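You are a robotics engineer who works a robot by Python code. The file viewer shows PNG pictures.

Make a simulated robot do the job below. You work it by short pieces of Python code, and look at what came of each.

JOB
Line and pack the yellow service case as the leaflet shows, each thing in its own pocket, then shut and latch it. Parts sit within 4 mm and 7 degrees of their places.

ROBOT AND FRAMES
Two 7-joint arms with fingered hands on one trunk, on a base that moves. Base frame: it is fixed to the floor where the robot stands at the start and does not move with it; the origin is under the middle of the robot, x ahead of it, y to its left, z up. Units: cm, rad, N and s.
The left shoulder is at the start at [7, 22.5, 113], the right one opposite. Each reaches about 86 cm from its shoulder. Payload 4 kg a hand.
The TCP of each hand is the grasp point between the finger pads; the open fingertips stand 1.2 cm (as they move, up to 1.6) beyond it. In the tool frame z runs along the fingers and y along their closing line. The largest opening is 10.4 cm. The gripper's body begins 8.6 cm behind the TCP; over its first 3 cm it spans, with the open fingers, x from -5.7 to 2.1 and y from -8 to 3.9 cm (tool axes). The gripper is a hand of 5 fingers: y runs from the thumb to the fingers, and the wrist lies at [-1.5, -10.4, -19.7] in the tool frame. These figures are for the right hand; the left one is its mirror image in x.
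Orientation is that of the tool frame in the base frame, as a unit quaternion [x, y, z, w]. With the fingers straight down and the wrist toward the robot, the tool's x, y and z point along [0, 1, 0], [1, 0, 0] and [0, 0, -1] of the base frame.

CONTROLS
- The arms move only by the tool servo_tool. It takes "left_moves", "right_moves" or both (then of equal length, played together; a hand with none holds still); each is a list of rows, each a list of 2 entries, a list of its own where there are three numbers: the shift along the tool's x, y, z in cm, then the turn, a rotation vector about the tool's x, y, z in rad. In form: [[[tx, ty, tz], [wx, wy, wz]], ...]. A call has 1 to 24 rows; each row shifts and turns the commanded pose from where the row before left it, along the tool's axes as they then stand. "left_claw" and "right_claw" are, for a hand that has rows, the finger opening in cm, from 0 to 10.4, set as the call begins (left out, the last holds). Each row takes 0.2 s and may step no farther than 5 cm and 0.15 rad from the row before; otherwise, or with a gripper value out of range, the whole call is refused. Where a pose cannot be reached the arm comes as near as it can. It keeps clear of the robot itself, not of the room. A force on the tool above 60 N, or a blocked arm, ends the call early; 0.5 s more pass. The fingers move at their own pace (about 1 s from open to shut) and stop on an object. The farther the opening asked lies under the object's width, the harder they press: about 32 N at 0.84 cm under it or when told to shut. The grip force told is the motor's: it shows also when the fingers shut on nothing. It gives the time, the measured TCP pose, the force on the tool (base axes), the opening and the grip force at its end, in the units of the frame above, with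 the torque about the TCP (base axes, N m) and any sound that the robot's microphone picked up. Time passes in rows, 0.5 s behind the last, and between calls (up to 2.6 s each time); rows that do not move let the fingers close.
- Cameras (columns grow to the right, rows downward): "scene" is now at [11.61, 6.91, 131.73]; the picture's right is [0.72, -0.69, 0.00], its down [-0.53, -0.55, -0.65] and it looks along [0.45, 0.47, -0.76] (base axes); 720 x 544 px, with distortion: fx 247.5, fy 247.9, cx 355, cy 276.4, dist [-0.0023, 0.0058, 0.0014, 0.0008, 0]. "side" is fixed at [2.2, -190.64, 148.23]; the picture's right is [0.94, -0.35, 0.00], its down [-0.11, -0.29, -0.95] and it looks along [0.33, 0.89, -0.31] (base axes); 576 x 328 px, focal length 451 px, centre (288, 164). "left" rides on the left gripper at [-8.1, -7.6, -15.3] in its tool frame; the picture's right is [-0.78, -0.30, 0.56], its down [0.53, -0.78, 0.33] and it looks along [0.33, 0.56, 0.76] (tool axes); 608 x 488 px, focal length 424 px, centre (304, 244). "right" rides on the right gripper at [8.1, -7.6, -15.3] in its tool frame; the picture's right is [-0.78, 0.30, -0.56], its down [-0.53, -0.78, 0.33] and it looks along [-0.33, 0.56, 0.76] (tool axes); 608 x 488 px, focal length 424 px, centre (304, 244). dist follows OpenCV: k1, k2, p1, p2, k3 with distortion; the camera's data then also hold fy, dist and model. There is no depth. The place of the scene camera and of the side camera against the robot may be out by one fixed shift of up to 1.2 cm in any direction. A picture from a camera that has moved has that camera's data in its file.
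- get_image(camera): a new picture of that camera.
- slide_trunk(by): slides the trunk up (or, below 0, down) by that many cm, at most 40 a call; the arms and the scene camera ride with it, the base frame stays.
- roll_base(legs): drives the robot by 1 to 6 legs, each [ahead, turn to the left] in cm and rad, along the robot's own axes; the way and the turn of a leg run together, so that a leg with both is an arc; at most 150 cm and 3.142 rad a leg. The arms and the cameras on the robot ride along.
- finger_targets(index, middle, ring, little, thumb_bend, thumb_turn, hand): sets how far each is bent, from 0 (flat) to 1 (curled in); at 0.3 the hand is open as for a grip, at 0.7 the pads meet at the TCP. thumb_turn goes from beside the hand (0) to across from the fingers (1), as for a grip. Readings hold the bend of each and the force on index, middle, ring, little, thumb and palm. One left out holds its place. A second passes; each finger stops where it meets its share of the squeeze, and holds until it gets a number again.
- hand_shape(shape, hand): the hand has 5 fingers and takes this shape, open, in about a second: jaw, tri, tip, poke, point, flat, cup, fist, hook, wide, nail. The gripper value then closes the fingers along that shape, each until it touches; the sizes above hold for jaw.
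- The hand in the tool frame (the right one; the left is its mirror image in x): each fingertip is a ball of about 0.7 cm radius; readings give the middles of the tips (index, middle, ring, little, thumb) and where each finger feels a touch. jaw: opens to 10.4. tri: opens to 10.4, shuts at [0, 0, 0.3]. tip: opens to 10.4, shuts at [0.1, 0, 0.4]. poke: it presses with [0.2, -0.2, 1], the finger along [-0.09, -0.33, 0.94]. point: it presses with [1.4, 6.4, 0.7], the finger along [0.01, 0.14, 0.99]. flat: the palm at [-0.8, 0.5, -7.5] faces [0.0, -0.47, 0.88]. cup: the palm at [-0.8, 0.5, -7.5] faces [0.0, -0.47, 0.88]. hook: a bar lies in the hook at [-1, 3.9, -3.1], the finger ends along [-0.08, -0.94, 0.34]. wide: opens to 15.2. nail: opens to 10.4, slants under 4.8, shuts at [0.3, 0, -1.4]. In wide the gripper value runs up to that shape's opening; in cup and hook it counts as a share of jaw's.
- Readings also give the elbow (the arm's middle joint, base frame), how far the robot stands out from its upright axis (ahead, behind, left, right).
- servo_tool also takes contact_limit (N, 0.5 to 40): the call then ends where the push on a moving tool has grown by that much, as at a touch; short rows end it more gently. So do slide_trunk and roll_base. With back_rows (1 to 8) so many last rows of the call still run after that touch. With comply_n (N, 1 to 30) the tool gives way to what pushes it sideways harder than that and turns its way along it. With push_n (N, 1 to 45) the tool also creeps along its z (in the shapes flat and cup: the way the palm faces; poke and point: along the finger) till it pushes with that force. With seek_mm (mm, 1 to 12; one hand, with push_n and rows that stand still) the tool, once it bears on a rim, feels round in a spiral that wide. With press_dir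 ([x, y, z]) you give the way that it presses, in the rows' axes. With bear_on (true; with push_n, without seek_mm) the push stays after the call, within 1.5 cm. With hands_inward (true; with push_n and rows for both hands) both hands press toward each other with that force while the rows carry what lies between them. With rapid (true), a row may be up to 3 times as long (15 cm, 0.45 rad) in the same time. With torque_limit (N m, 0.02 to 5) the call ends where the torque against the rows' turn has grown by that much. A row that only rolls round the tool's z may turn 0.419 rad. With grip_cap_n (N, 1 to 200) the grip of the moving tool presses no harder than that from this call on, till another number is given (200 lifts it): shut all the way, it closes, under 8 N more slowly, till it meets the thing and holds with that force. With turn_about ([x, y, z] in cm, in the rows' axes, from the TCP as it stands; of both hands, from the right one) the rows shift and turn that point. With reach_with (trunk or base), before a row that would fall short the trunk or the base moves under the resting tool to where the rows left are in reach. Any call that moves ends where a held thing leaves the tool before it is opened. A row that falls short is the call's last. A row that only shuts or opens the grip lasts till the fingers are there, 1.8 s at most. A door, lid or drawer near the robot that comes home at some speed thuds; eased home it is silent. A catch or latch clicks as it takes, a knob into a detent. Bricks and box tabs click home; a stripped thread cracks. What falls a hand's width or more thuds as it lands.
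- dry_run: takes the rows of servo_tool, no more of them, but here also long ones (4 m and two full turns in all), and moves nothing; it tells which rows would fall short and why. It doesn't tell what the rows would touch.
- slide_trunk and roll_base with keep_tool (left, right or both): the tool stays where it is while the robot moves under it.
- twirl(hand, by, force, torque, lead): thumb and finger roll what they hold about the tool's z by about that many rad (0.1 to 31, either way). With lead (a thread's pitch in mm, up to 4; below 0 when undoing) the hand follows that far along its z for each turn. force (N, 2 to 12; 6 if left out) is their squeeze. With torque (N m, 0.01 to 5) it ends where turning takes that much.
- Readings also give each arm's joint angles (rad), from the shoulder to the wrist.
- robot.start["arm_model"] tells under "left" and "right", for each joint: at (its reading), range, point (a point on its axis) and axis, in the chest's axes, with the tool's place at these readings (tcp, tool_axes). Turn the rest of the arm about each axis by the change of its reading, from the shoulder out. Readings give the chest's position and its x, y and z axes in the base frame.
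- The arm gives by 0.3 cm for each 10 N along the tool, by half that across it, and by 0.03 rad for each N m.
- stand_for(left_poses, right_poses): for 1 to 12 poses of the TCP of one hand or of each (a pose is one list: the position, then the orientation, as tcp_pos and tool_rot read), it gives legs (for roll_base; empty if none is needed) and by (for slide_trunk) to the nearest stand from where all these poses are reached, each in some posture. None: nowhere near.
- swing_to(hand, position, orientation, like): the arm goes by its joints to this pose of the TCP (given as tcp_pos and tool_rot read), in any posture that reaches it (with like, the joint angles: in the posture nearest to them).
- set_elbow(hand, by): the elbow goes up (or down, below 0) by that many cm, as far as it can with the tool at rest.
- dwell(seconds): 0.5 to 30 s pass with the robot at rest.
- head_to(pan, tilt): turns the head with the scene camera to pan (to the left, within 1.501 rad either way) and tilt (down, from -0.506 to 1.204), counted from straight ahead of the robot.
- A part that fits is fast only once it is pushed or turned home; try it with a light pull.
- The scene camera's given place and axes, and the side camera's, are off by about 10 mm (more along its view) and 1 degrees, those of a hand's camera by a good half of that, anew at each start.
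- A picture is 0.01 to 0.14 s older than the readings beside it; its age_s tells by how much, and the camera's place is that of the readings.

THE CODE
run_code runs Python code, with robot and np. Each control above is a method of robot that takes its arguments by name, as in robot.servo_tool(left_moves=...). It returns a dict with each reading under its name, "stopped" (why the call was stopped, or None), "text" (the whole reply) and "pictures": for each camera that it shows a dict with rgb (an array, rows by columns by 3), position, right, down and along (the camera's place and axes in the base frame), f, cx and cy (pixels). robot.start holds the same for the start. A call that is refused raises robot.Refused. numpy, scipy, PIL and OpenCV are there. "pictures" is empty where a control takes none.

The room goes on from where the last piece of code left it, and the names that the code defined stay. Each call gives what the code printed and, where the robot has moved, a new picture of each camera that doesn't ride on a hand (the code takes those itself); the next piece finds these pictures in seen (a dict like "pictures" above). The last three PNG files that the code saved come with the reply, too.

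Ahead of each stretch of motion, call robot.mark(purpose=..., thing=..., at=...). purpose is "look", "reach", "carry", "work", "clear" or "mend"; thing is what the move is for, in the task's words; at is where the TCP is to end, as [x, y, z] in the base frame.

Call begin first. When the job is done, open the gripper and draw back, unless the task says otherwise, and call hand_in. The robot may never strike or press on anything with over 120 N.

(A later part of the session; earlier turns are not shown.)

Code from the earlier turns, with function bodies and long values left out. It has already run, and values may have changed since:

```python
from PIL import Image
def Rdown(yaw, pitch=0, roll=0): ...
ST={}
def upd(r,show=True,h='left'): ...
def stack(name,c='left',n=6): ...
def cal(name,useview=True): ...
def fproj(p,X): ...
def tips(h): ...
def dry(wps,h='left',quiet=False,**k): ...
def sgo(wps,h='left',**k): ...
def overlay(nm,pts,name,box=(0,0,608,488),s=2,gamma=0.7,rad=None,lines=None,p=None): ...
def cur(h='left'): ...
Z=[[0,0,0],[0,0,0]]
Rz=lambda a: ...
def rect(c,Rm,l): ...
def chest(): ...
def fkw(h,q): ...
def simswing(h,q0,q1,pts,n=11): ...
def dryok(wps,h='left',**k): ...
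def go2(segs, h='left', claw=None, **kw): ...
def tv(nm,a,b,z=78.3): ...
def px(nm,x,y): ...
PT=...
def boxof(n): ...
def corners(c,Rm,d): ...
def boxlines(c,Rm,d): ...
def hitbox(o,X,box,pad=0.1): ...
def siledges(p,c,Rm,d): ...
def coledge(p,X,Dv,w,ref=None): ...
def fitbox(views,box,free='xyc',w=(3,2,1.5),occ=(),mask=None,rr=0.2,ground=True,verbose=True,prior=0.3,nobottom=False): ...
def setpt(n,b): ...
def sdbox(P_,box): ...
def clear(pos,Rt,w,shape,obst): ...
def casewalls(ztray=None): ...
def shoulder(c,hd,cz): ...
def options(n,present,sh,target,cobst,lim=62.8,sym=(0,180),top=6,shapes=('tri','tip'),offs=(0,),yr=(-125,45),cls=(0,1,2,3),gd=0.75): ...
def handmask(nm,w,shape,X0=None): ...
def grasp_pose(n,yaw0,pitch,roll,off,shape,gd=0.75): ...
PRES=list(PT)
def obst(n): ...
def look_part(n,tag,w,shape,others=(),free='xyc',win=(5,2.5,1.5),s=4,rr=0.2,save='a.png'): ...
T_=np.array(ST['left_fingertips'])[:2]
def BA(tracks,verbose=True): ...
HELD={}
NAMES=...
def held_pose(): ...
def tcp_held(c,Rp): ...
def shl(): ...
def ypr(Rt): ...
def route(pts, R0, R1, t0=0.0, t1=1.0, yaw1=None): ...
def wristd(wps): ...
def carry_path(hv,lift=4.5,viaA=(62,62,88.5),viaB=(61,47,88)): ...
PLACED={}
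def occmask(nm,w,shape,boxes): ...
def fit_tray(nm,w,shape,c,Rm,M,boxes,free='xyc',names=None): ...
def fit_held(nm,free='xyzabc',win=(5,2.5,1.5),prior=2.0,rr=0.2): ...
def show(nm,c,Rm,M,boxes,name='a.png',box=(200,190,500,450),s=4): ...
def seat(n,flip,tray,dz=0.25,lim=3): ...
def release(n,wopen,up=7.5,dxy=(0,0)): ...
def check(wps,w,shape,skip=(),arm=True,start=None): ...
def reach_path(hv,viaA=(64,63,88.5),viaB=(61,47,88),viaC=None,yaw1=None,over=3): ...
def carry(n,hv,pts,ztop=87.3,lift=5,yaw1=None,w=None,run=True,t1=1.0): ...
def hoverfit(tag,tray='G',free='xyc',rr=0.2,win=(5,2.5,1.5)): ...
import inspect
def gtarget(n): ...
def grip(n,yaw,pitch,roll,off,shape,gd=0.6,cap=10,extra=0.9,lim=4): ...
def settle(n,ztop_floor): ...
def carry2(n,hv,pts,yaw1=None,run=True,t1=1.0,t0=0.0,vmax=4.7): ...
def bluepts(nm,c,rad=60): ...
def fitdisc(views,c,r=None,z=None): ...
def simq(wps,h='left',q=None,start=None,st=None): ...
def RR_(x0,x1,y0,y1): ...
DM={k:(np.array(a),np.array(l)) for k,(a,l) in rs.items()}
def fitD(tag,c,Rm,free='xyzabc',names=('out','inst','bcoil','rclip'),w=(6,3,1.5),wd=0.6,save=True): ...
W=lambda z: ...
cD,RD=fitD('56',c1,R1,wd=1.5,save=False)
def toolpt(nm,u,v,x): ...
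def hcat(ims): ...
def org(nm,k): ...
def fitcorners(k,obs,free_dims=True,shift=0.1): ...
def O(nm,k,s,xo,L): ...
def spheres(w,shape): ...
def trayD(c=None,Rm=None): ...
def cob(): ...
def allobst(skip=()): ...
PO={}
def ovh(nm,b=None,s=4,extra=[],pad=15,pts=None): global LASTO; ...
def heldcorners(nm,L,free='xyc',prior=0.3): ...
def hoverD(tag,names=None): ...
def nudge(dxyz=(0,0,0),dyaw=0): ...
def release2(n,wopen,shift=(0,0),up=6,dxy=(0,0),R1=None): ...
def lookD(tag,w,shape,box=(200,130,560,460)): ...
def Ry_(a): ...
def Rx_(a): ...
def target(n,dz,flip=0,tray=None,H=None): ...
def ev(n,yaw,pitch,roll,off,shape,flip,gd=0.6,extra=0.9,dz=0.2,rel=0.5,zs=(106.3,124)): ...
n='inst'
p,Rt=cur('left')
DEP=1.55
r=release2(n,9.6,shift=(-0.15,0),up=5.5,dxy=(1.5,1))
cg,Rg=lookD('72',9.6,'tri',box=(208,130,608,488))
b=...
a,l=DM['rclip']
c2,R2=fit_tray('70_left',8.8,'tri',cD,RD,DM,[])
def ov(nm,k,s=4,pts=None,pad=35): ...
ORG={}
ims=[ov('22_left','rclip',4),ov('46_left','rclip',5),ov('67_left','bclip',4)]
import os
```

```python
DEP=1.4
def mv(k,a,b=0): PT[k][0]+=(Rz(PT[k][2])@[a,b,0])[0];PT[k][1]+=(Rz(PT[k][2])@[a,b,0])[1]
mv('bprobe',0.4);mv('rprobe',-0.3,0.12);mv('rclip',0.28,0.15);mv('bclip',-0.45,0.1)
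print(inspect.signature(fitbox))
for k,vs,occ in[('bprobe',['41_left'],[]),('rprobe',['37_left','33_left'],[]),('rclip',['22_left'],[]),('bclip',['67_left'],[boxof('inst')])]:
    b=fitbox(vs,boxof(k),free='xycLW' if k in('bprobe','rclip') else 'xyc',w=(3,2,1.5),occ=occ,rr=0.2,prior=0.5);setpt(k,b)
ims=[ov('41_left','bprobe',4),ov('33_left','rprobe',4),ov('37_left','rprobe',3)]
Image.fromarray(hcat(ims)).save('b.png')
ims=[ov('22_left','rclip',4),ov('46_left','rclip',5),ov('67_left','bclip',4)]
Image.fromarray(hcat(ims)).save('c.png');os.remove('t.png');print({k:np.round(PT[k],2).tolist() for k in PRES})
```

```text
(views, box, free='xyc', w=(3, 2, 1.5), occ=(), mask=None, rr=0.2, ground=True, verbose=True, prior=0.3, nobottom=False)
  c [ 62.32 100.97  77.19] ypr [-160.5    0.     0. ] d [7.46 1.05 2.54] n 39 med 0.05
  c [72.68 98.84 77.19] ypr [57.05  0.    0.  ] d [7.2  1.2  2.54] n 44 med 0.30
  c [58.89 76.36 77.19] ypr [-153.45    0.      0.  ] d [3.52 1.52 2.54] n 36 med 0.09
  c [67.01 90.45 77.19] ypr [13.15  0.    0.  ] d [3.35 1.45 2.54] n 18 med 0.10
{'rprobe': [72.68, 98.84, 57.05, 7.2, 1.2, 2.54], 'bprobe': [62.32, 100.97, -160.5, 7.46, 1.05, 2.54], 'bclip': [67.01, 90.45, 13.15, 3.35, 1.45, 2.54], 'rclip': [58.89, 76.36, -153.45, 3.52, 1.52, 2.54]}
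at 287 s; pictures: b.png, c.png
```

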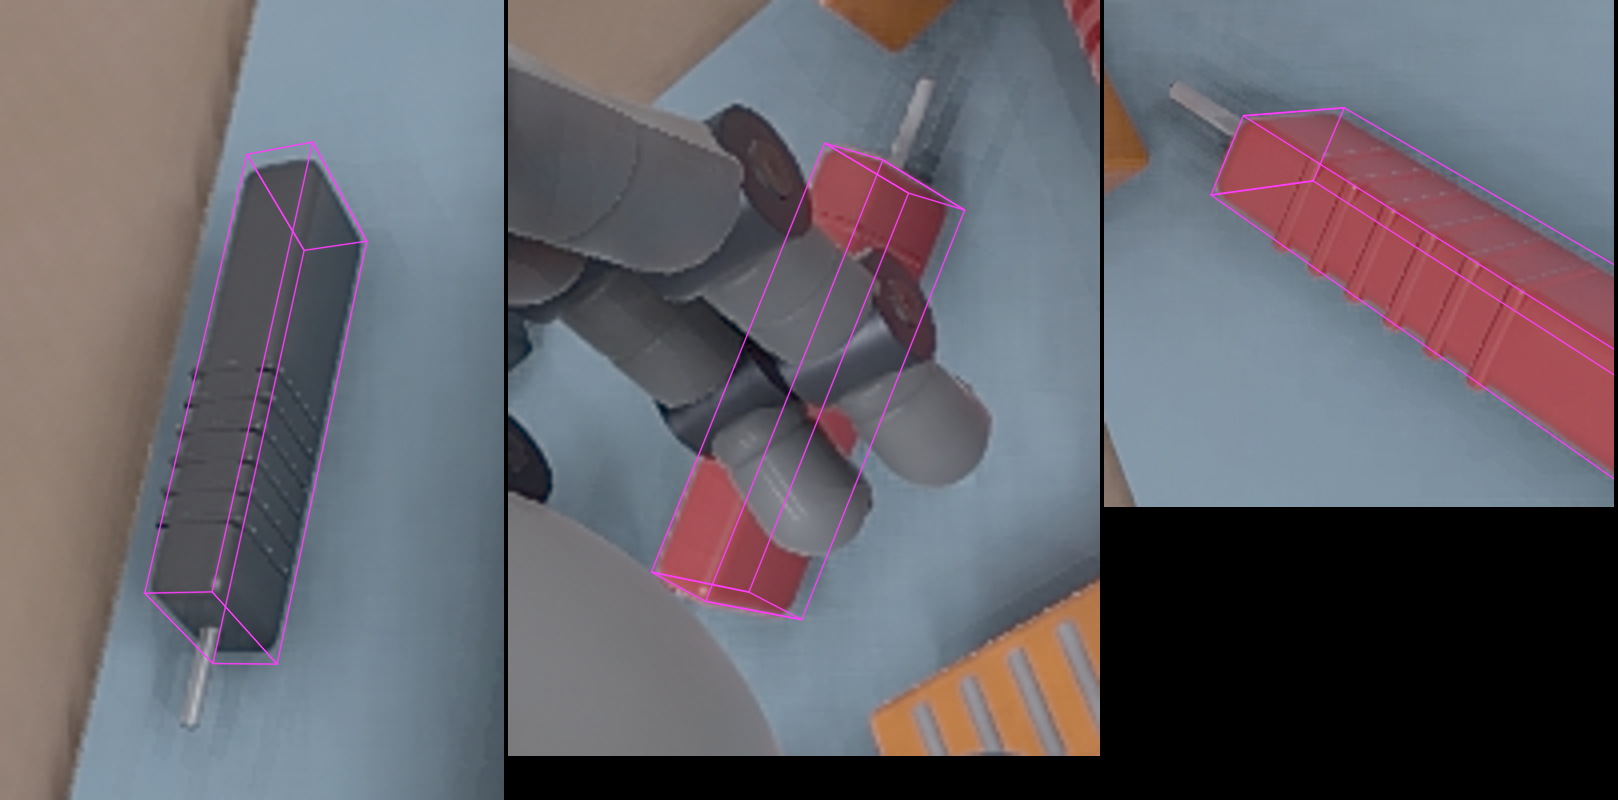

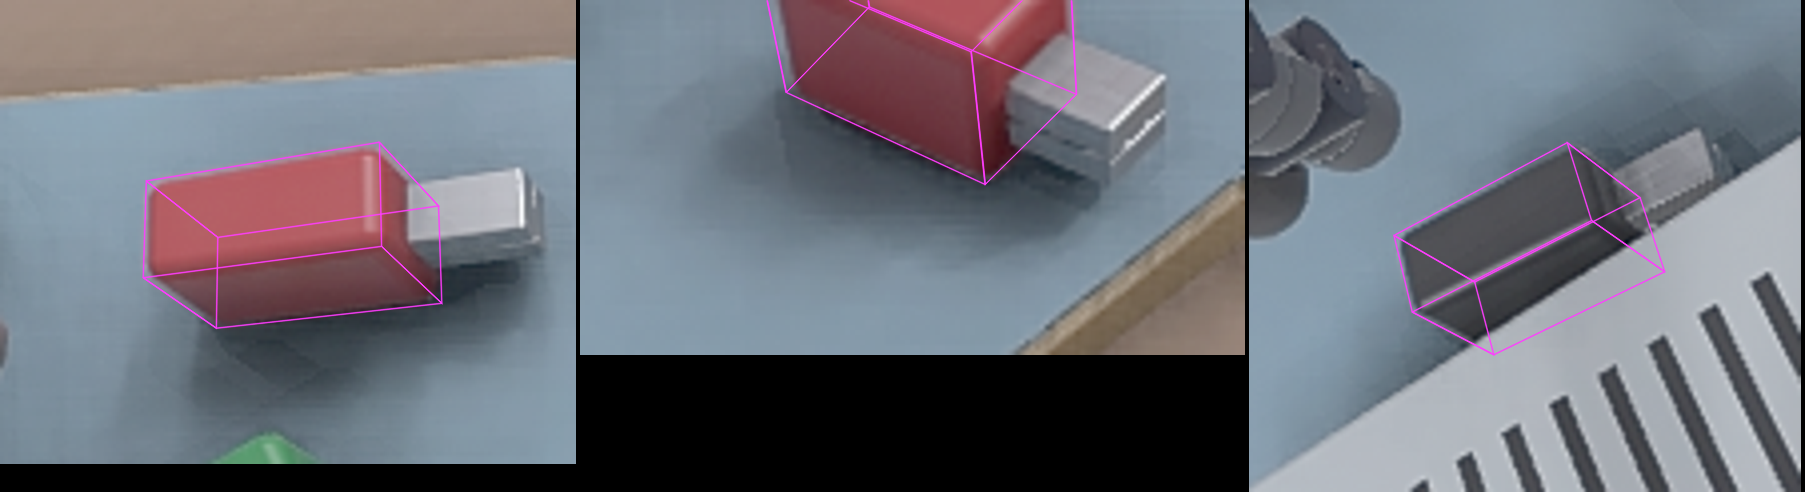

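```python
PT['bprobe'][3:]=[7.15,1.15,2.52];PT['rprobe'][3:]=[7.15,1.15,2.52];PT['rclip'][3:]=[3.42,1.46,2.54];PT['bclip'][3:]=[3.42,1.46,2.54]
PO.update(rprobe=np.array([0,0.8,0]),bprobe=np.array([0,0.8,0]),rclip=np.array([-0.8,0,0]),bclip=np.array([-0.8,0,0]))
ev('rprobe',57,0,0,0,'tip',-90,gd=0.38,dz=0.15,rel=0.5);ev('rprobe',57,0,-8,0,'tip',-90,gd=0.38,dz=0.15,rel=0.5)
for roll,off in[(20,0),(20,-1.5),(20,-2.5),(25,-2),(15,-2.5)]:
    for dz in(0.3,0.7): print(dz,end=' ');ev('bprobe',-70,0,roll,off,'tip',-90,gd=0.55,dz=dz,rel=0.3)
for dz in(0.2,0.6):
    print(dz,end=' ');ev('rclip',116,0,0,0,'tip',0,gd=0.55,dz=dz,rel=0.3)
    print(dz,end=' ');ev('bclip',-77,0,0,0,'tip',0,gd=0.55,dz=dz,rel=0.3)
    print(dz,end=' ');ev('bclip',13,0,0,0,'tip',0,gd=0.4,dz=dz,rel=0.3)
```

```text
rprobe 57 0 0 0 tip | pick [55.9, 61.0] 1.34 mat | place [-90.   0.   0.] [24.4, 32.5] [24.1, 29.4] [(0.17, 'tray'), (0.63, 'inst'), (0.93, 'rcoil')]
rprobe 57 0 -8 0 tip | pick [55.3, 60.6] 1.34 mat | place [-90.   0.  -8.] [27.2, 34.8] [26.8, 31.9] [(0.17, 'tray'), (0.23, 'inst'), (0.74, 'rcoil')]
0.3 bprobe -70 0 20 0 tip | pick [62.7, 67.6] 1.14 mat | place [-0.  0. 20.] [35.4, 41.7] [35.0, 39.2] [(-0.63, 'inst'), (-0.16, 'wF'), (0.12, 'tray')]
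0.7 bprobe -70 0 20 0 tip | pick [62.7, 67.6] 1.14 mat | place [-0.  0. 20.] [35.3, 41.5] [35.1, 39.1] [(-0.58, 'inst'), (0.05, 'wF'), (0.52, 'tray')]
0.3 bprobe -70 0 20 -1.5 tip | pick [61.6, 66.6] 1.14 mat | place [-0.  0. 20.] [36.8, 42.9] [36.5, 40.5] [(-0.18, 'wF'), (-0.09, 'inst'), (0.12, 'tray')]
0.7 bprobe -70 0 20 -1.5 tip | pick [61.6, 66.6] 1.14 mat | place [-0.  0. 20.] [36.7, 42.7] [36.5, 40.3] [(-0.09, 'inst'), (0.02, 'wF'), (0.52, 'tray')]
0.3 bprobe -70 0 20 -2.5 tip | pick [60.9, 65.9] 1.14 mat | place [-0.  0. 20.] [37.7, 43.7] [37.4, 41.4] [(-0.2, 'wF'), (0.12, 'tray'), (0.71, 'inst')]
0.7 bprobe -70 0 20 -2.5 tip | pick [60.9, 65.9] 1.14 mat | place [-0.  0. 20.] [37.7, 43.5] [37.4, 41.2] [(0.0, 'wF'), (0.52, 'tray'), (0.71, 'inst')]
0.3 bprobe -70 0 25 -2 tip | pick [60.2, 65.4] 1.13 mat | place [-0.  0. 25.] [38.9, 45.0] [38.5, 42.6] [(-0.23, 'wF'), (0.11, 'tray'), (0.38, 'inst')]
0.7 bprobe -70 0 25 -2 tip | pick [60.2, 65.4] 1.13 mat | place [-0.  0. 25.] [38.9, 44.8] [38.5, 42.4] [(-0.01, 'wF'), (0.38, 'inst'), (0.51, 'tray')]
0.3 bprobe -70 0 15 -2.5 tip | pick [62.1, 66.9] 1.14 mat | place [-0.  0. 15.] [36.1, 42.1] [35.8, 39.7] [(-0.16, 'wF'), (0.12, 'tray'), (0.67, 'inst')]
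0.7 bprobe -70 0 15 -2.5 tip | pick [62.1, 66.9] 1.14 mat | place [-0.  0. 15.] [36.0, 41.9] [35.8, 39.6] [(0.02, 'wF'), (0.52, 'tray'), (0.67, 'inst')]
0.2 rclip 116 0 0 0 tip | pick [40.6, 47.5] 1.19 mat | place [-90.   0.   0.] [40.0, 45.5] [39.8, 43.3] [(-0.03, 'inst'), (0.03, 'wR'), (0.07, 'tray')]
0.2 bclip -77 0 0 0 tip | pick [63.1, 67.8] 1.19 mat | place [-90.   0.   0.] [35.1, 41.2] [34.8, 38.8] [(-0.03, 'inst'), (0.07, 'tray'), (0.13, 'wR')]
0.2 bclip 13 0 0 0 tip | pick [48.4, 54.3] 1.34 mat | place [-0.  0. -0.] [35.0, 41.0] [34.7, 38.6] [(0.22, 'tray'), (0.91, 'inst'), (1.9, 'wF')]
0.6 rclip 116 0 0 0 tip | pick [40.6, 47.5] 1.19 mat | place [-90.   0.   0.] [40.0, 45.3] [39.8, 43.1] [(0.11, 'inst'), (0.25, 'wR'), (0.47, 'tray')]
0.6 bclip -77 0 0 0 tip | pick [63.1, 67.8] 1.19 mat | place [-90.   0.   0.] [35.1, 41.0] [34.9, 38.6] [(0.11, 'inst'), (0.33, 'wR'), (0.47, 'tray')]
0.6 bclip 13 0 0 0 tip | pick [48.4, 54.3] 1.34 mat | place [-0.  0. -0.] [34.9, 40.8] [34.7, 38.4] [(0.62, 'tray'), (1.26, 'inst'), (2.09, 'wF')]
at 287 s; pictures: none, as the robot has not moved
```

```python
n='rprobe';G=(57,0,-4,0,'tip')
g,Rt,wd=grasp_pose(n,*G,0.4);hv=(g+[0,0,3.2],Rt);p,R0=cur('left')
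wps=[(np.array([58.5,42,90]),Rdown(-3,-2,0)),(np.array([62,60,89]),Rdown(15,-2,-1)),(np.array([68.5,87,85.5]),Rdown(50,0,-4)),(hv[0]+[-0.7,-1.5,1.2],Rt),hv]
check(wps,10.4,'tip');assert dry(wps)
robot.mark(purpose="reach",thing=NAMES[n],at=g.tolist())
r=upd(robot.hand_shape(shape='tip',hand='left'))
r=sgo(wps,claw=wd+1.2)
look_part(n,'73',wd+1.2,'tip',win=(4,2,1.5))
ovh('73_left',boxof(n),s=5,pts=tips('left')[[0,4]],pad=45)
c,Rm,d=boxof(n);print((tips('left')[[0,4]]-c)@Rm)
```

```text
wrist (np.float64(26.6), np.float64(55.2), 17) | nearest [(1.02, 'lid', '22%'), (2.93, 'rprobe', '100%'), (2.99, 'bclip', '100%'), (4.02, 'p_inst', '0%'), (4.75, 'p_bcoil', '0%')]
17 rows: every row is in reach
t 288.3 stop None | pos [54.39, 31.85, 89.06] F [-0.7, 0.3, -0.1] w 9.51 g 0.1
t 293.8 stop None | pos [72.17, 99.16, 82.09] F [0.2, 0.1, -0.4] w 8.5 g 0.1
   err [-0.53  0.11  0.52] [ 0.1  -0.06  0.38] q [ 1.75  1.87 -1.81  1.21  1.03 -1.05  1.06] elb [33.92, 86.06, 104.41] chest z 106.12
  c [72.69 98.85 77.18] ypr [57.13  0.    0.  ] d [7.15 1.15 2.52] n 36 med 0.12
rprobe moved by [0.01 0.02 0.08]
origin 282 227 s 5
[[ 4.68  0.5   4.51]
 [-5.22  0.48  4.7 ]]
at 294 s; pictures: scene, side, a.png
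```

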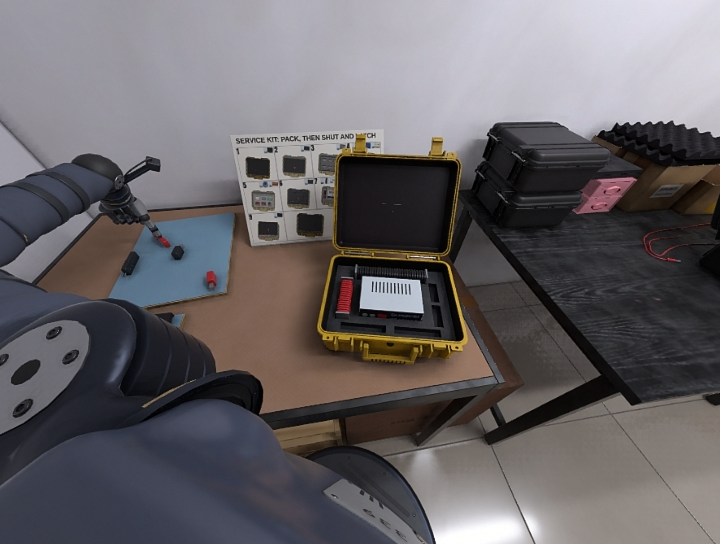

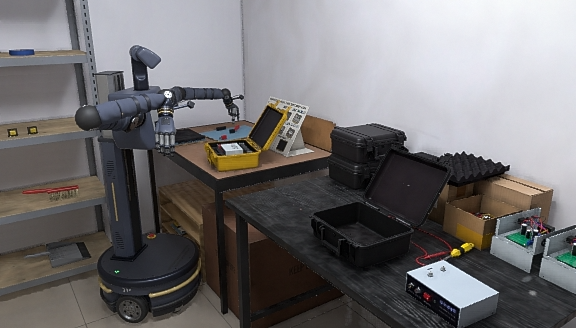

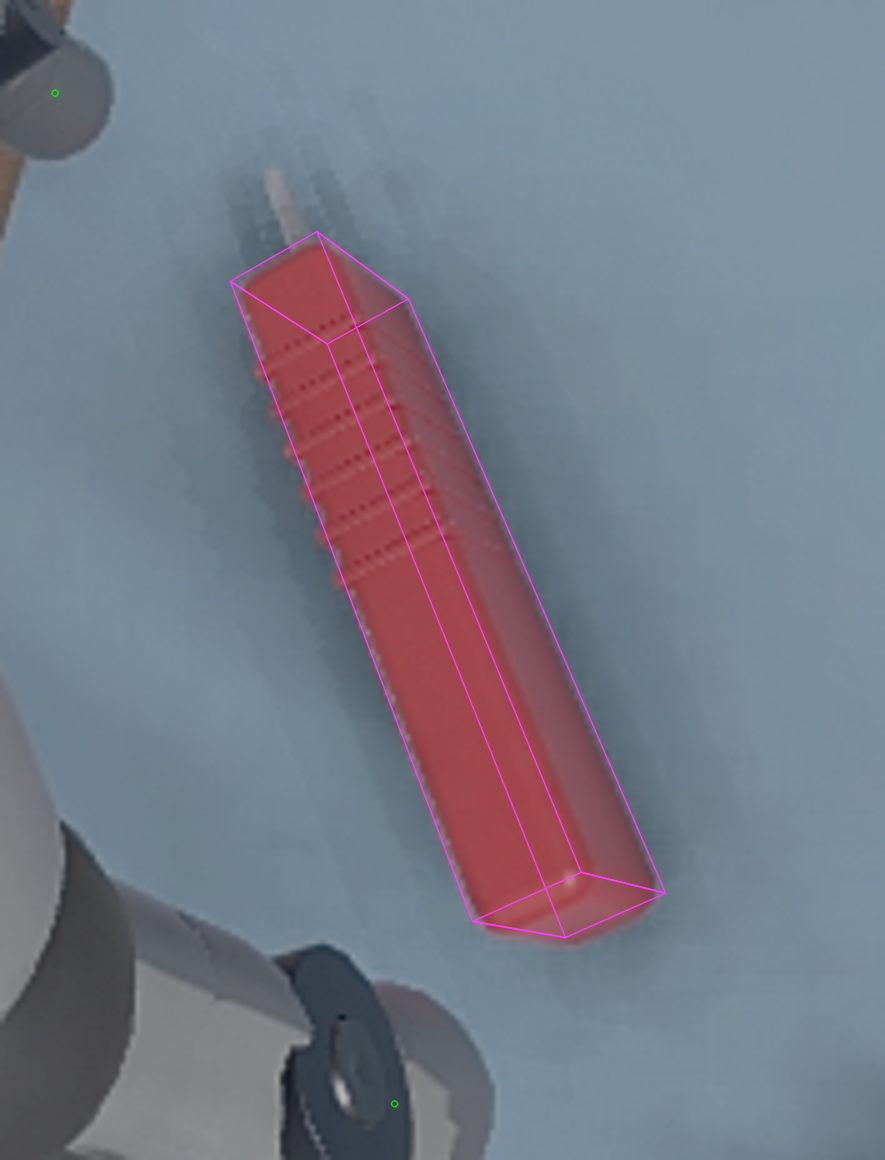

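```python
mv(n,-0.15)
g,Rt,wd=grasp_pose(n,*G,0.4)
robot.mark(purpose="reach",thing=NAMES[n],at=g.tolist())
r=go2([([(g+[0,0,1.3],Rt)],0.9,0.1)])
look_part(n,'74',wd+1.2,'tip',win=(3,2,1.5))
ovh('74_left',boxof(n),s=5,pts=tips('left')[[0,4]],pad=45)
c,Rm,d=boxof(n);print((tips('left')[[0,4]]-c)@Rm,r['left_fingertips'])
```

```text
t 294.8 stop None | pos [72.7, 99.0, 79.68] F [0.1, -0.1, -0.8] w 8.5 g 0.1
   err [-0.06  0.03 -0.07] [ 0.05  0.06 -0.23] ff [0.1, 0.1, 0.1, 0.0, 0.0, 0.0] T [0.01, 0.02, -0.02]
  c [72.51 98.8  77.18] ypr [57.57  0.    0.  ] d [7.15 1.15 2.52] n 37 med 0.16
rprobe moved by [-0.11  0.08  0.44]
origin 251 221 s 5
[[ 4.89 -0.15  2.02]
 [-5.01 -0.    2.22]] [[-0.03, 4.9, 0.44], [0.79, -0.33, -4.66], [2.47, -0.72, -5.56], [3.62, -0.76, -6.3], [-0.01, -5.0, 0.23]]
at 295 s; pictures: scene, side, a.png
```

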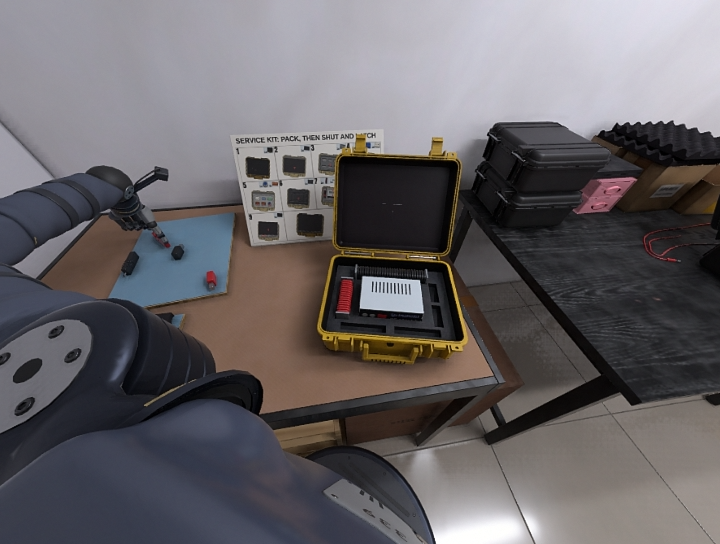

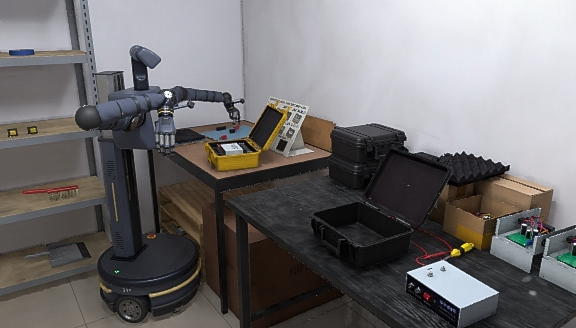

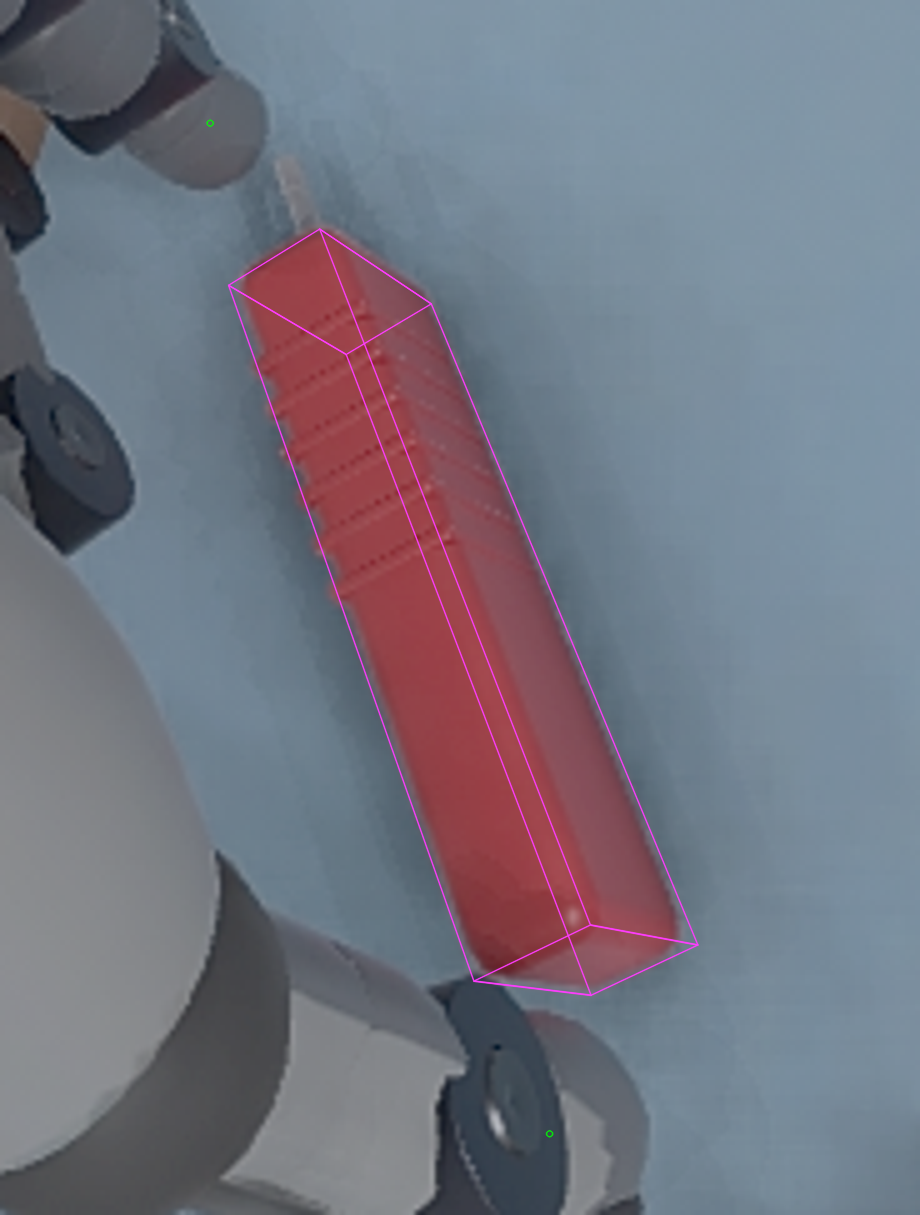

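```python
mv(n,0.07,-0.04);G=(57,2.5,-4,0,'tip')
g,Rt,wd=grasp_pose(n,*G,0.32)
robot.mark(purpose="reach",thing=NAMES[n],at=g.tolist())
r=go2([([(g+[0,0,0.4],Rt)],0.5,0.05),([(g,Rt)],0.2,0.1)],contact_limit=2)
c,Rm,d=boxof(n);T_=(tips('left')[[0,4]]-c)@Rm;print(T_,r['left_touch'])
if not r['stopped'] and abs(T_[:,1]).max()<0.22 and T_[:,2].max()<d[2]/2-0.22:
    r=upd(robot.servo_tool(left_moves=[Z],left_claw=0,grip_cap_n=7))
    print(r['left_finger forces'],(tips('left')[[0,4]]-c)@Rm,r['left_touch'])
    p,Rt=cur('left');HELD.update(n=n,t=Rt.T@(c-p),R=Rt.T@Rm,d=d,wd=wd,shape='tip')
    stack('75','left');fit_held('75_left',free='xyc',prior=1.0,rr=0.2,win=(4,2,1.5));ovh('75_left',s=5,pts=tips('left')[[0,4]],pad=35)
```

```text
t 296.2 stop None | pos [72.67, 98.88, 78.43] F [0.0, 0.2, -0.1] w 8.5 g 0.0
   err [0.04 0.05 0.05] [-0.05  0.18  0.05] ff [0.0, 0.0, 0.0, 0.1, 0.1, 0.1] T [0.02, 0.01, 0.0]
Traceback (most recent call last):
  File "code170", line 5, in <module>
    c,Rm,d=boxof(n);T_=(tips('left')[[0,4]]-c)@Rm;print(T_,r['left_touch'])
                                                           ~^^^^^^^^^^^^^^
KeyError: 'left_touch'
at 296 s; pictures: scene, side
```

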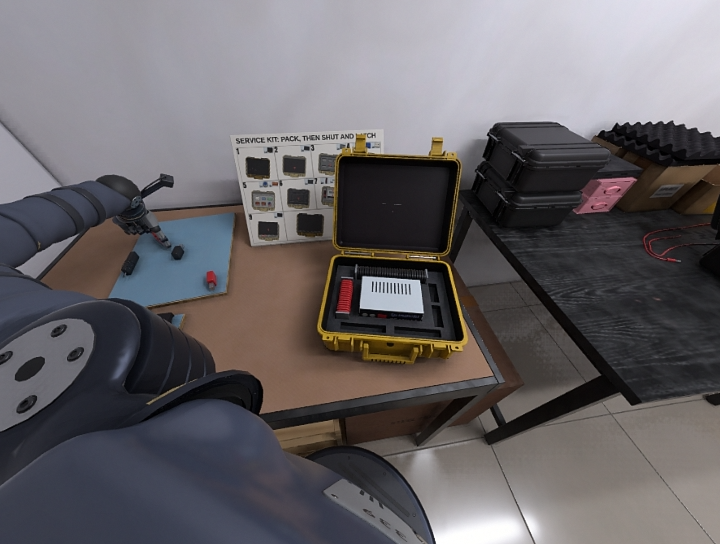

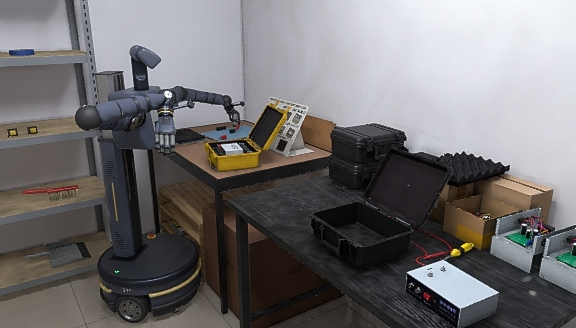

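```python
look_part(n,'75',wd+1.2,'tip',win=(3,2,1.5))
ovh('75_left',boxof(n),s=5,pts=tips('left')[[0,4]],pad=45)
c,Rm,d=boxof(n);print((tips('left')[[0,4]]-c)@Rm)
```

```text
c [72.55 98.84 77.18] ypr [57.57  0.    0.  ] d [7.15 1.15 2.52] n 39 med 0.23
rprobe moved by [-0.03  0.   -0.  ]
origin 240 214 s 5
[[ 4.97 -0.06  0.94]
 [-4.93 -0.04  0.74]]
at 296 s; pictures: a.png
```

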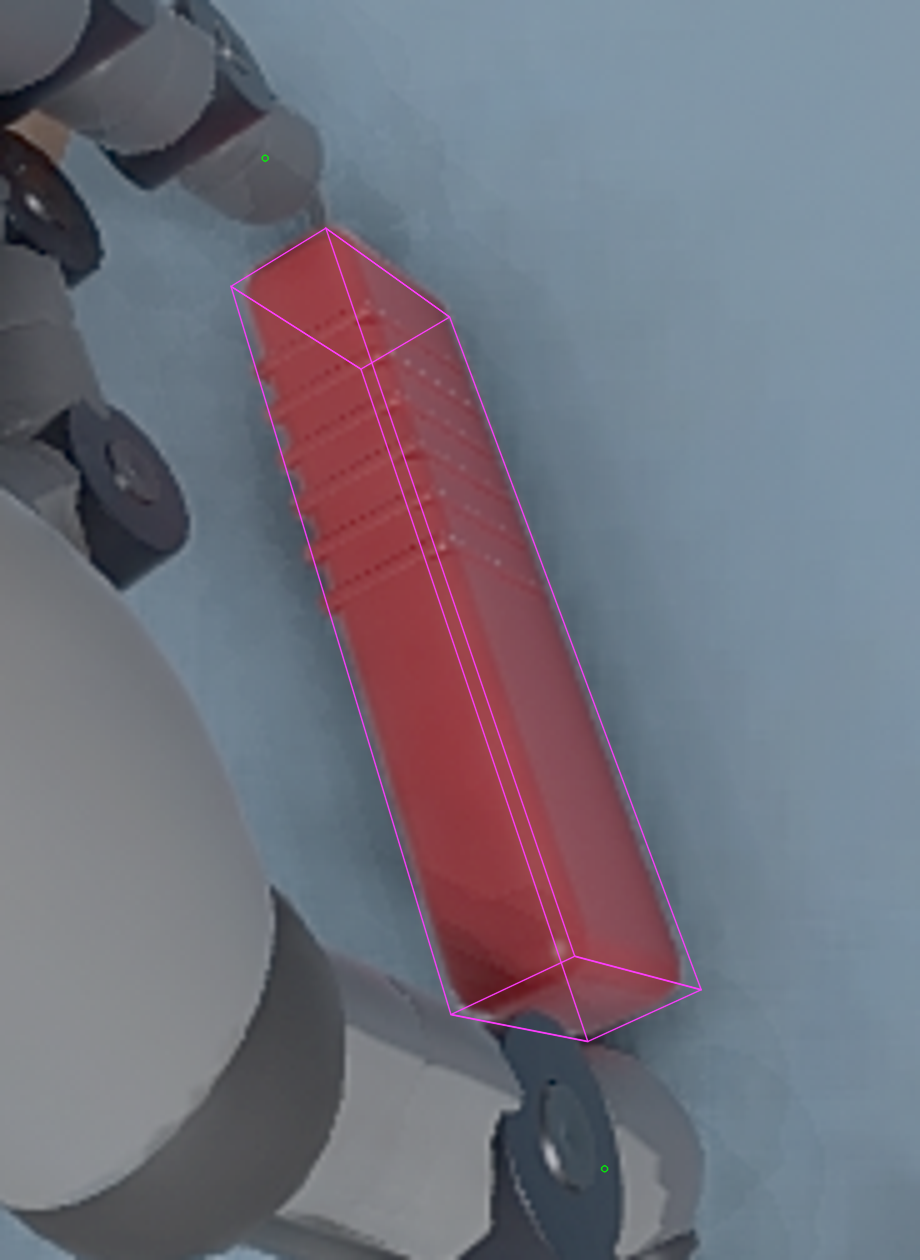

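```python
r=upd(robot.servo_tool(left_moves=[[[0,0,0.1],[0,0,0]]]))
r=upd(robot.servo_tool(left_moves=[Z],left_claw=0,grip_cap_n=7))
c,Rm,d=boxof(n)
print(r['left_finger forces'],(tips('left')[[0,4]]-c)@Rm,r.get('left_touch'),r['left_fingertips'])
p,Rt=cur('left');HELD.update(n=n,t=Rt.T@(c-p),R=Rt.T@Rm,d=d,wd=wd,shape='tip')
stack('76','left');fit_held('76_left',free='xyc',prior=1.0,rr=0.2,win=(4,2,1.5));ovh('76_left',s=5,pts=tips('left')[[0,4]],pad=35)
```

```text
t 296.7 stop None | pos [72.68, 98.98, 78.16] F [-0.5, -0.2, 1.5] w 8.5 g 0.1
t 298.0 stop None | pos [72.66, 98.98, 78.17] F [0.1, 0.9, 0.9] w 7.63 g 6.6
[6.6, 0.0, 0.1, 0.1, 6.0, 0.0] [[ 4.66  0.11  0.71]
 [-4.46 -0.    0.46]] [[-0.02, 4.99, 1.08], None, None, None, [-0.05, -4.08, 0.26]] [[0.09, 4.52, 0.43], [0.77, -0.42, -5.31], [2.46, -0.64, -6.1], [3.58, -0.69, -6.66], [-0.01, -4.6, 0.31]]
  c [72.56 98.91 77.18] ypr [56.87  0.    0.  ] d [7.15 1.15 2.52] n 35 med 0.15
held shift [0.01 0.07 0.  ] rot [-0.   0.  -0.7]
origin 249 221 s 5
at 298 s; pictures: scene, side, a.png
```

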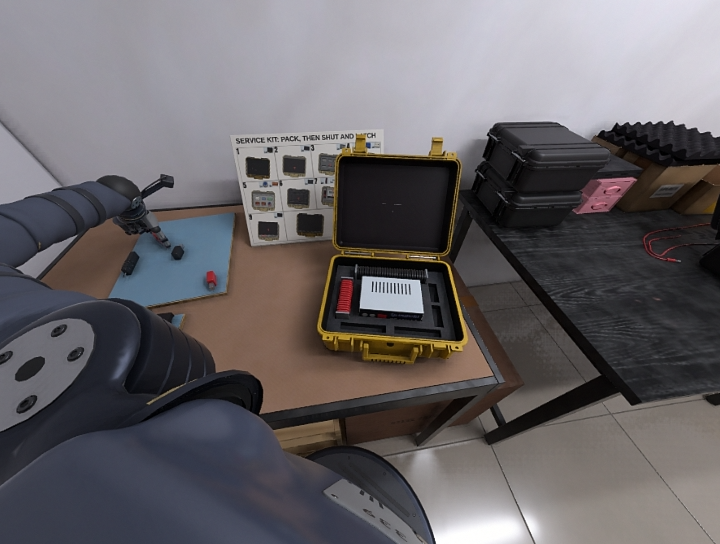

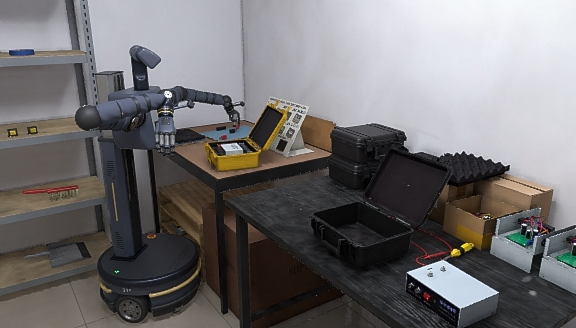

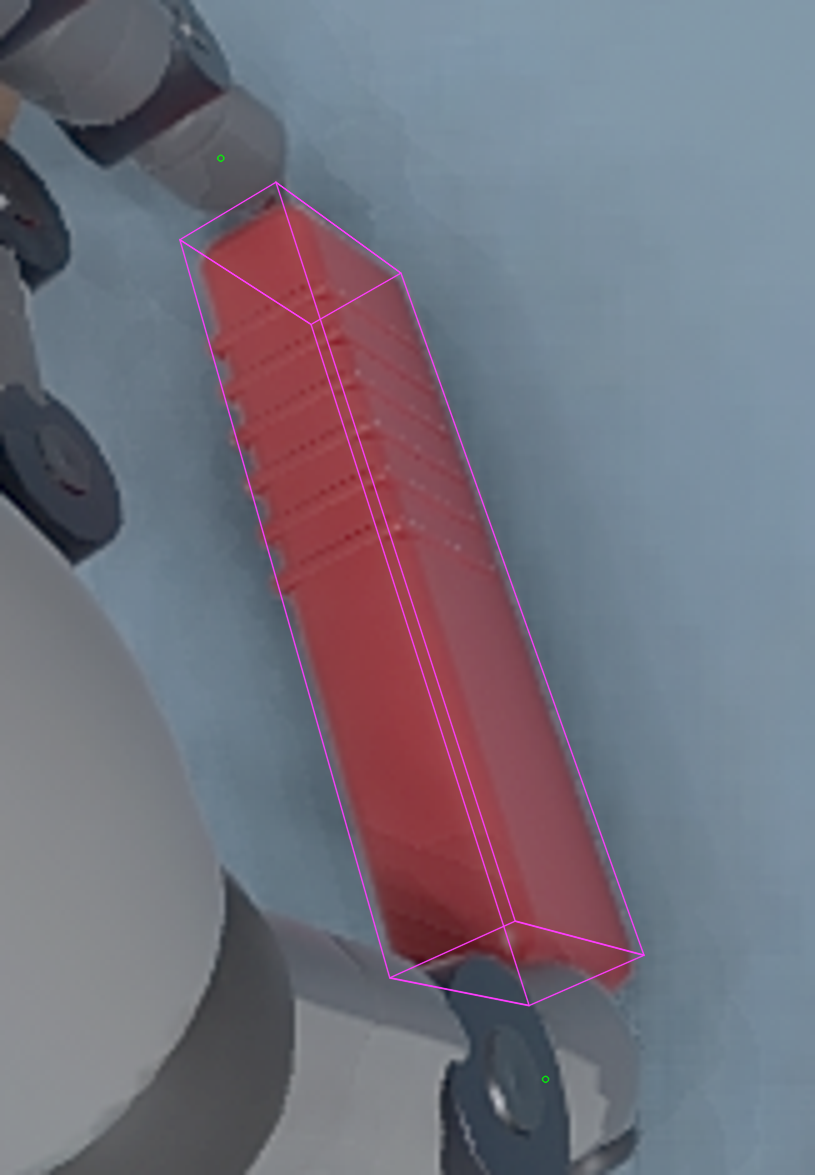

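```python
p,Rt=cur('left')
robot.mark(purpose="mend",thing=NAMES[n],at=(p+[0,0,0.2]).tolist())
r=upd(robot.servo_tool(left_moves=[Z,[(Rt.T@(np.array([0,0,0.22])-0.25*Rz(57)[:,0])).tolist(),[0,0,0]]],left_claw=8.3))
mv(n,-0.28)
look_part(n,'77',8.3,'tip',win=(3,2,1.5))
ovh('77_left',boxof(n),s=5,pts=tips('left')[[0,4]],pad=45)
c,Rm,d=boxof(n);print((tips('left')[[0,4]]-c)@Rm,r['left_finger forces'])
```

```text
t 299.3 stop None | pos [72.56, 98.69, 78.5] F [0.7, -0.4, -0.6] w 8.11 g 0.0
  c [72.36 98.77 77.18] ypr [54.87  0.    0.  ] d [7.15 1.15 2.52] n 34 med 0.21
rprobe moved by [-0.04  0.16 -2.7 ]
origin 241 214 s 5
[[ 4.98  0.12  1.03]
 [-4.82 -0.41  0.83]] [0.0, 0.0, 0.0, 0.0, 0.1, 0.1]
at 299 s; pictures: scene, side, a.png
```

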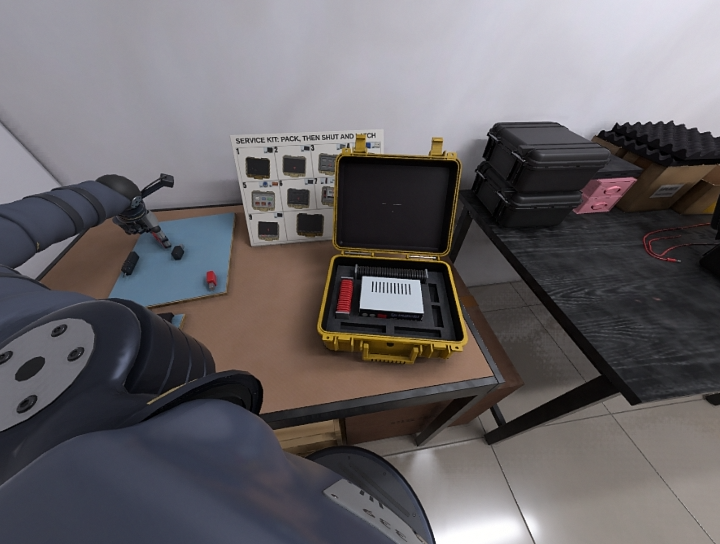

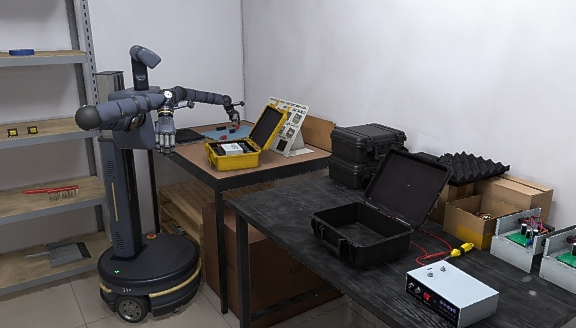

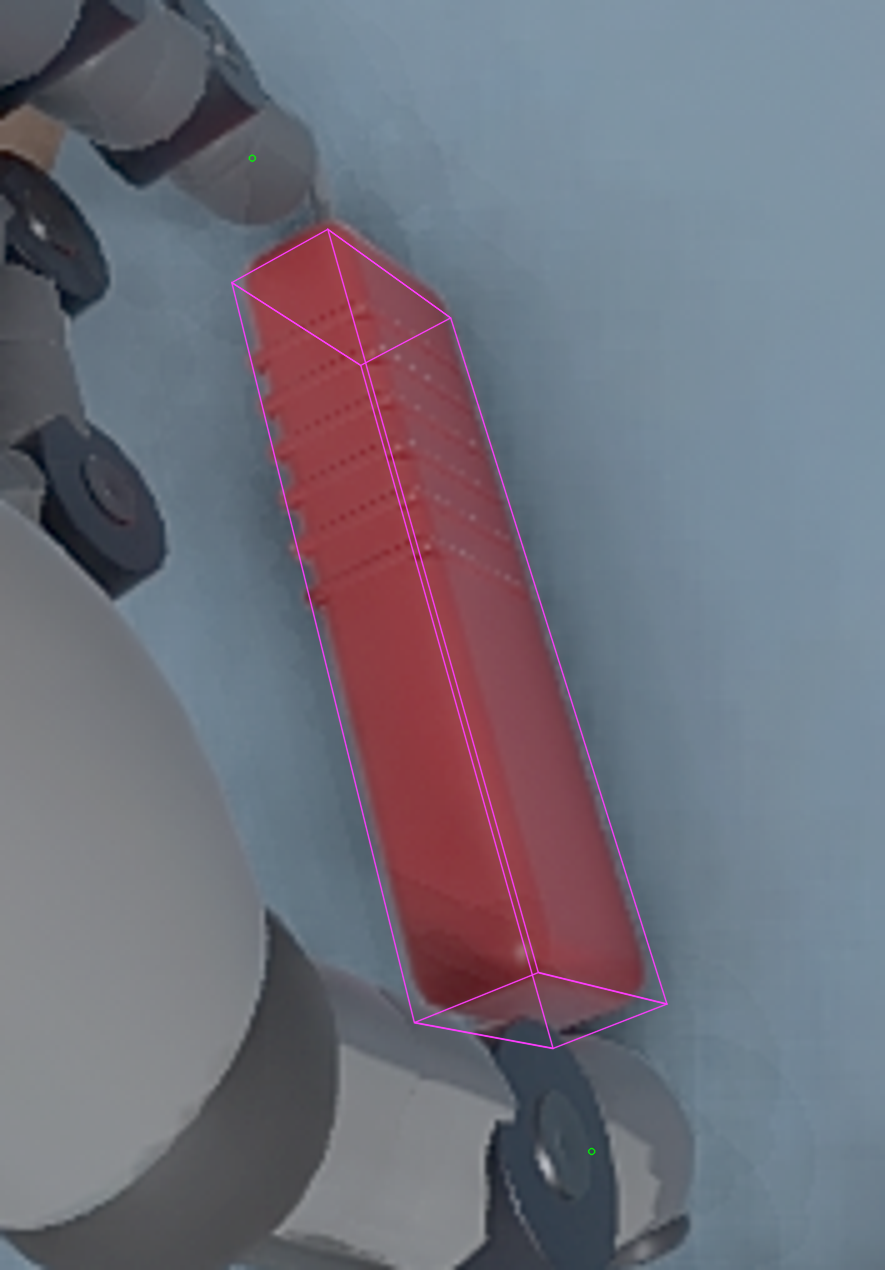

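```python
mv(n,0.13,-0.03)
c,Rm,d=boxof(n);p,Rt=cur('left');R1=Rz(PT[n][2]-ypr(Rt)[0])@Rt
tp=np.array(ST['left_fingertips'])[[0,4]];mid=tp.mean(0)
g=c+[0,0,0.83]-R1@mid
r=go2([([(g,R1)],0.3,0.06)])
look_part(n,'78',8.3,'tip',win=(3,2,1.5))
ovh('78_left',boxof(n),s=5,pts=tips('left')[[0,4]],pad=45)
c,Rm,d=boxof(n);print((tips('left')[[0,4]]-c)@Rm,r['left_finger forces'])
```

```text
t 300.0 stop None | pos [72.4, 98.94, 78.4] F [-0.2, -0.1, -0.1] w 8.12 g 0.1
   err [-0.03 -0.1  -0.  ] [ 0.44 -0.23 -0.04] ff [0.0, 0.0, 0.1, 0.1, 0.1, 0.0] T [-0.01, -0.05, 0.02]
  c [72.5  98.88 77.18] ypr [54.45  0.    0.  ] d [7.15 1.15 2.52] n 41 med 0.25
rprobe moved by [ 0.04  0.02 -0.42]
origin 239 209 s 5
[[ 4.76  0.04  0.97]
 [-5.06 -0.06  0.69]] [0.0, 0.0, 0.1, 0.1, 0.1, 0.0]
at 300 s; pictures: scene, side, a.png
```

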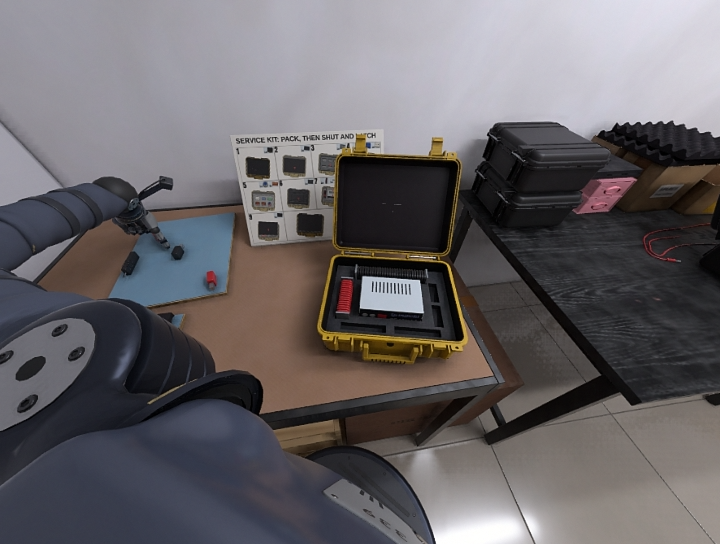

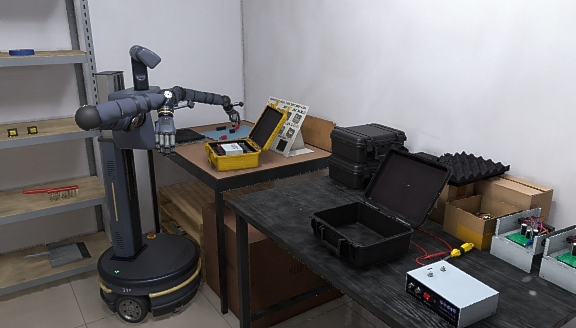

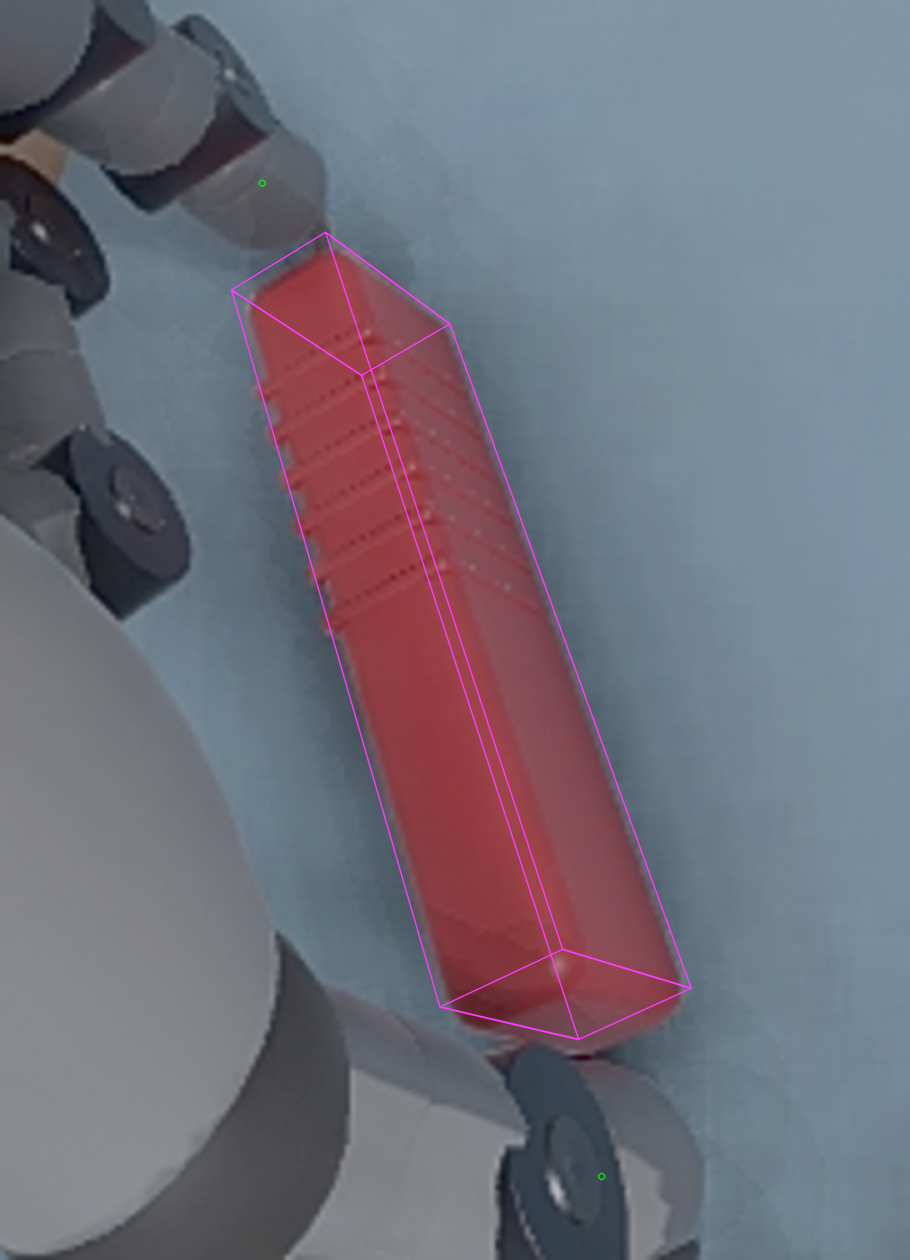

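```python
mv(n,-0.2)
robot.mark(purpose="reach",thing=NAMES[n],at=cur('left')[0].tolist())
r=upd(robot.servo_tool(left_moves=[Z],left_claw=0,grip_cap_n=7))
c,Rm,d=boxof(n)
print(r['left_finger forces'],(tips('left')[[0,4]]-c)@Rm,r.get('left_touch'),r['left_fingertips'])
p,Rt=cur('left');HELD.update(n=n,t=Rt.T@(c-p),R=Rt.T@Rm,d=d,wd=wd,shape='tip')
stack('79','left');ovh('79_left',s=5,pts=tips('left')[[0,4]],pad=35)
```

```text
t 301.3 stop None | pos [72.37, 98.94, 78.42] F [0.2, -0.1, -0.2] w 6.93 g 7.0
[6.3, 0.0, 0.0, 0.0, 6.3, 0.0] [[ 4.23 -0.01  1.01]
 [-4.1  -0.05  0.67]] [[-0.04, 3.7, 0.44], None, None, None, [-0.02, -3.64, 0.31]] [[-0.03, 4.24, 0.38], [0.79, -0.39, -5.34], [2.49, -0.72, -6.13], [3.51, -0.81, -6.72], [-0.01, -4.1, 0.31]]
origin 251 222 s 5
at 301 s; pictures: scene, side, a.png
```

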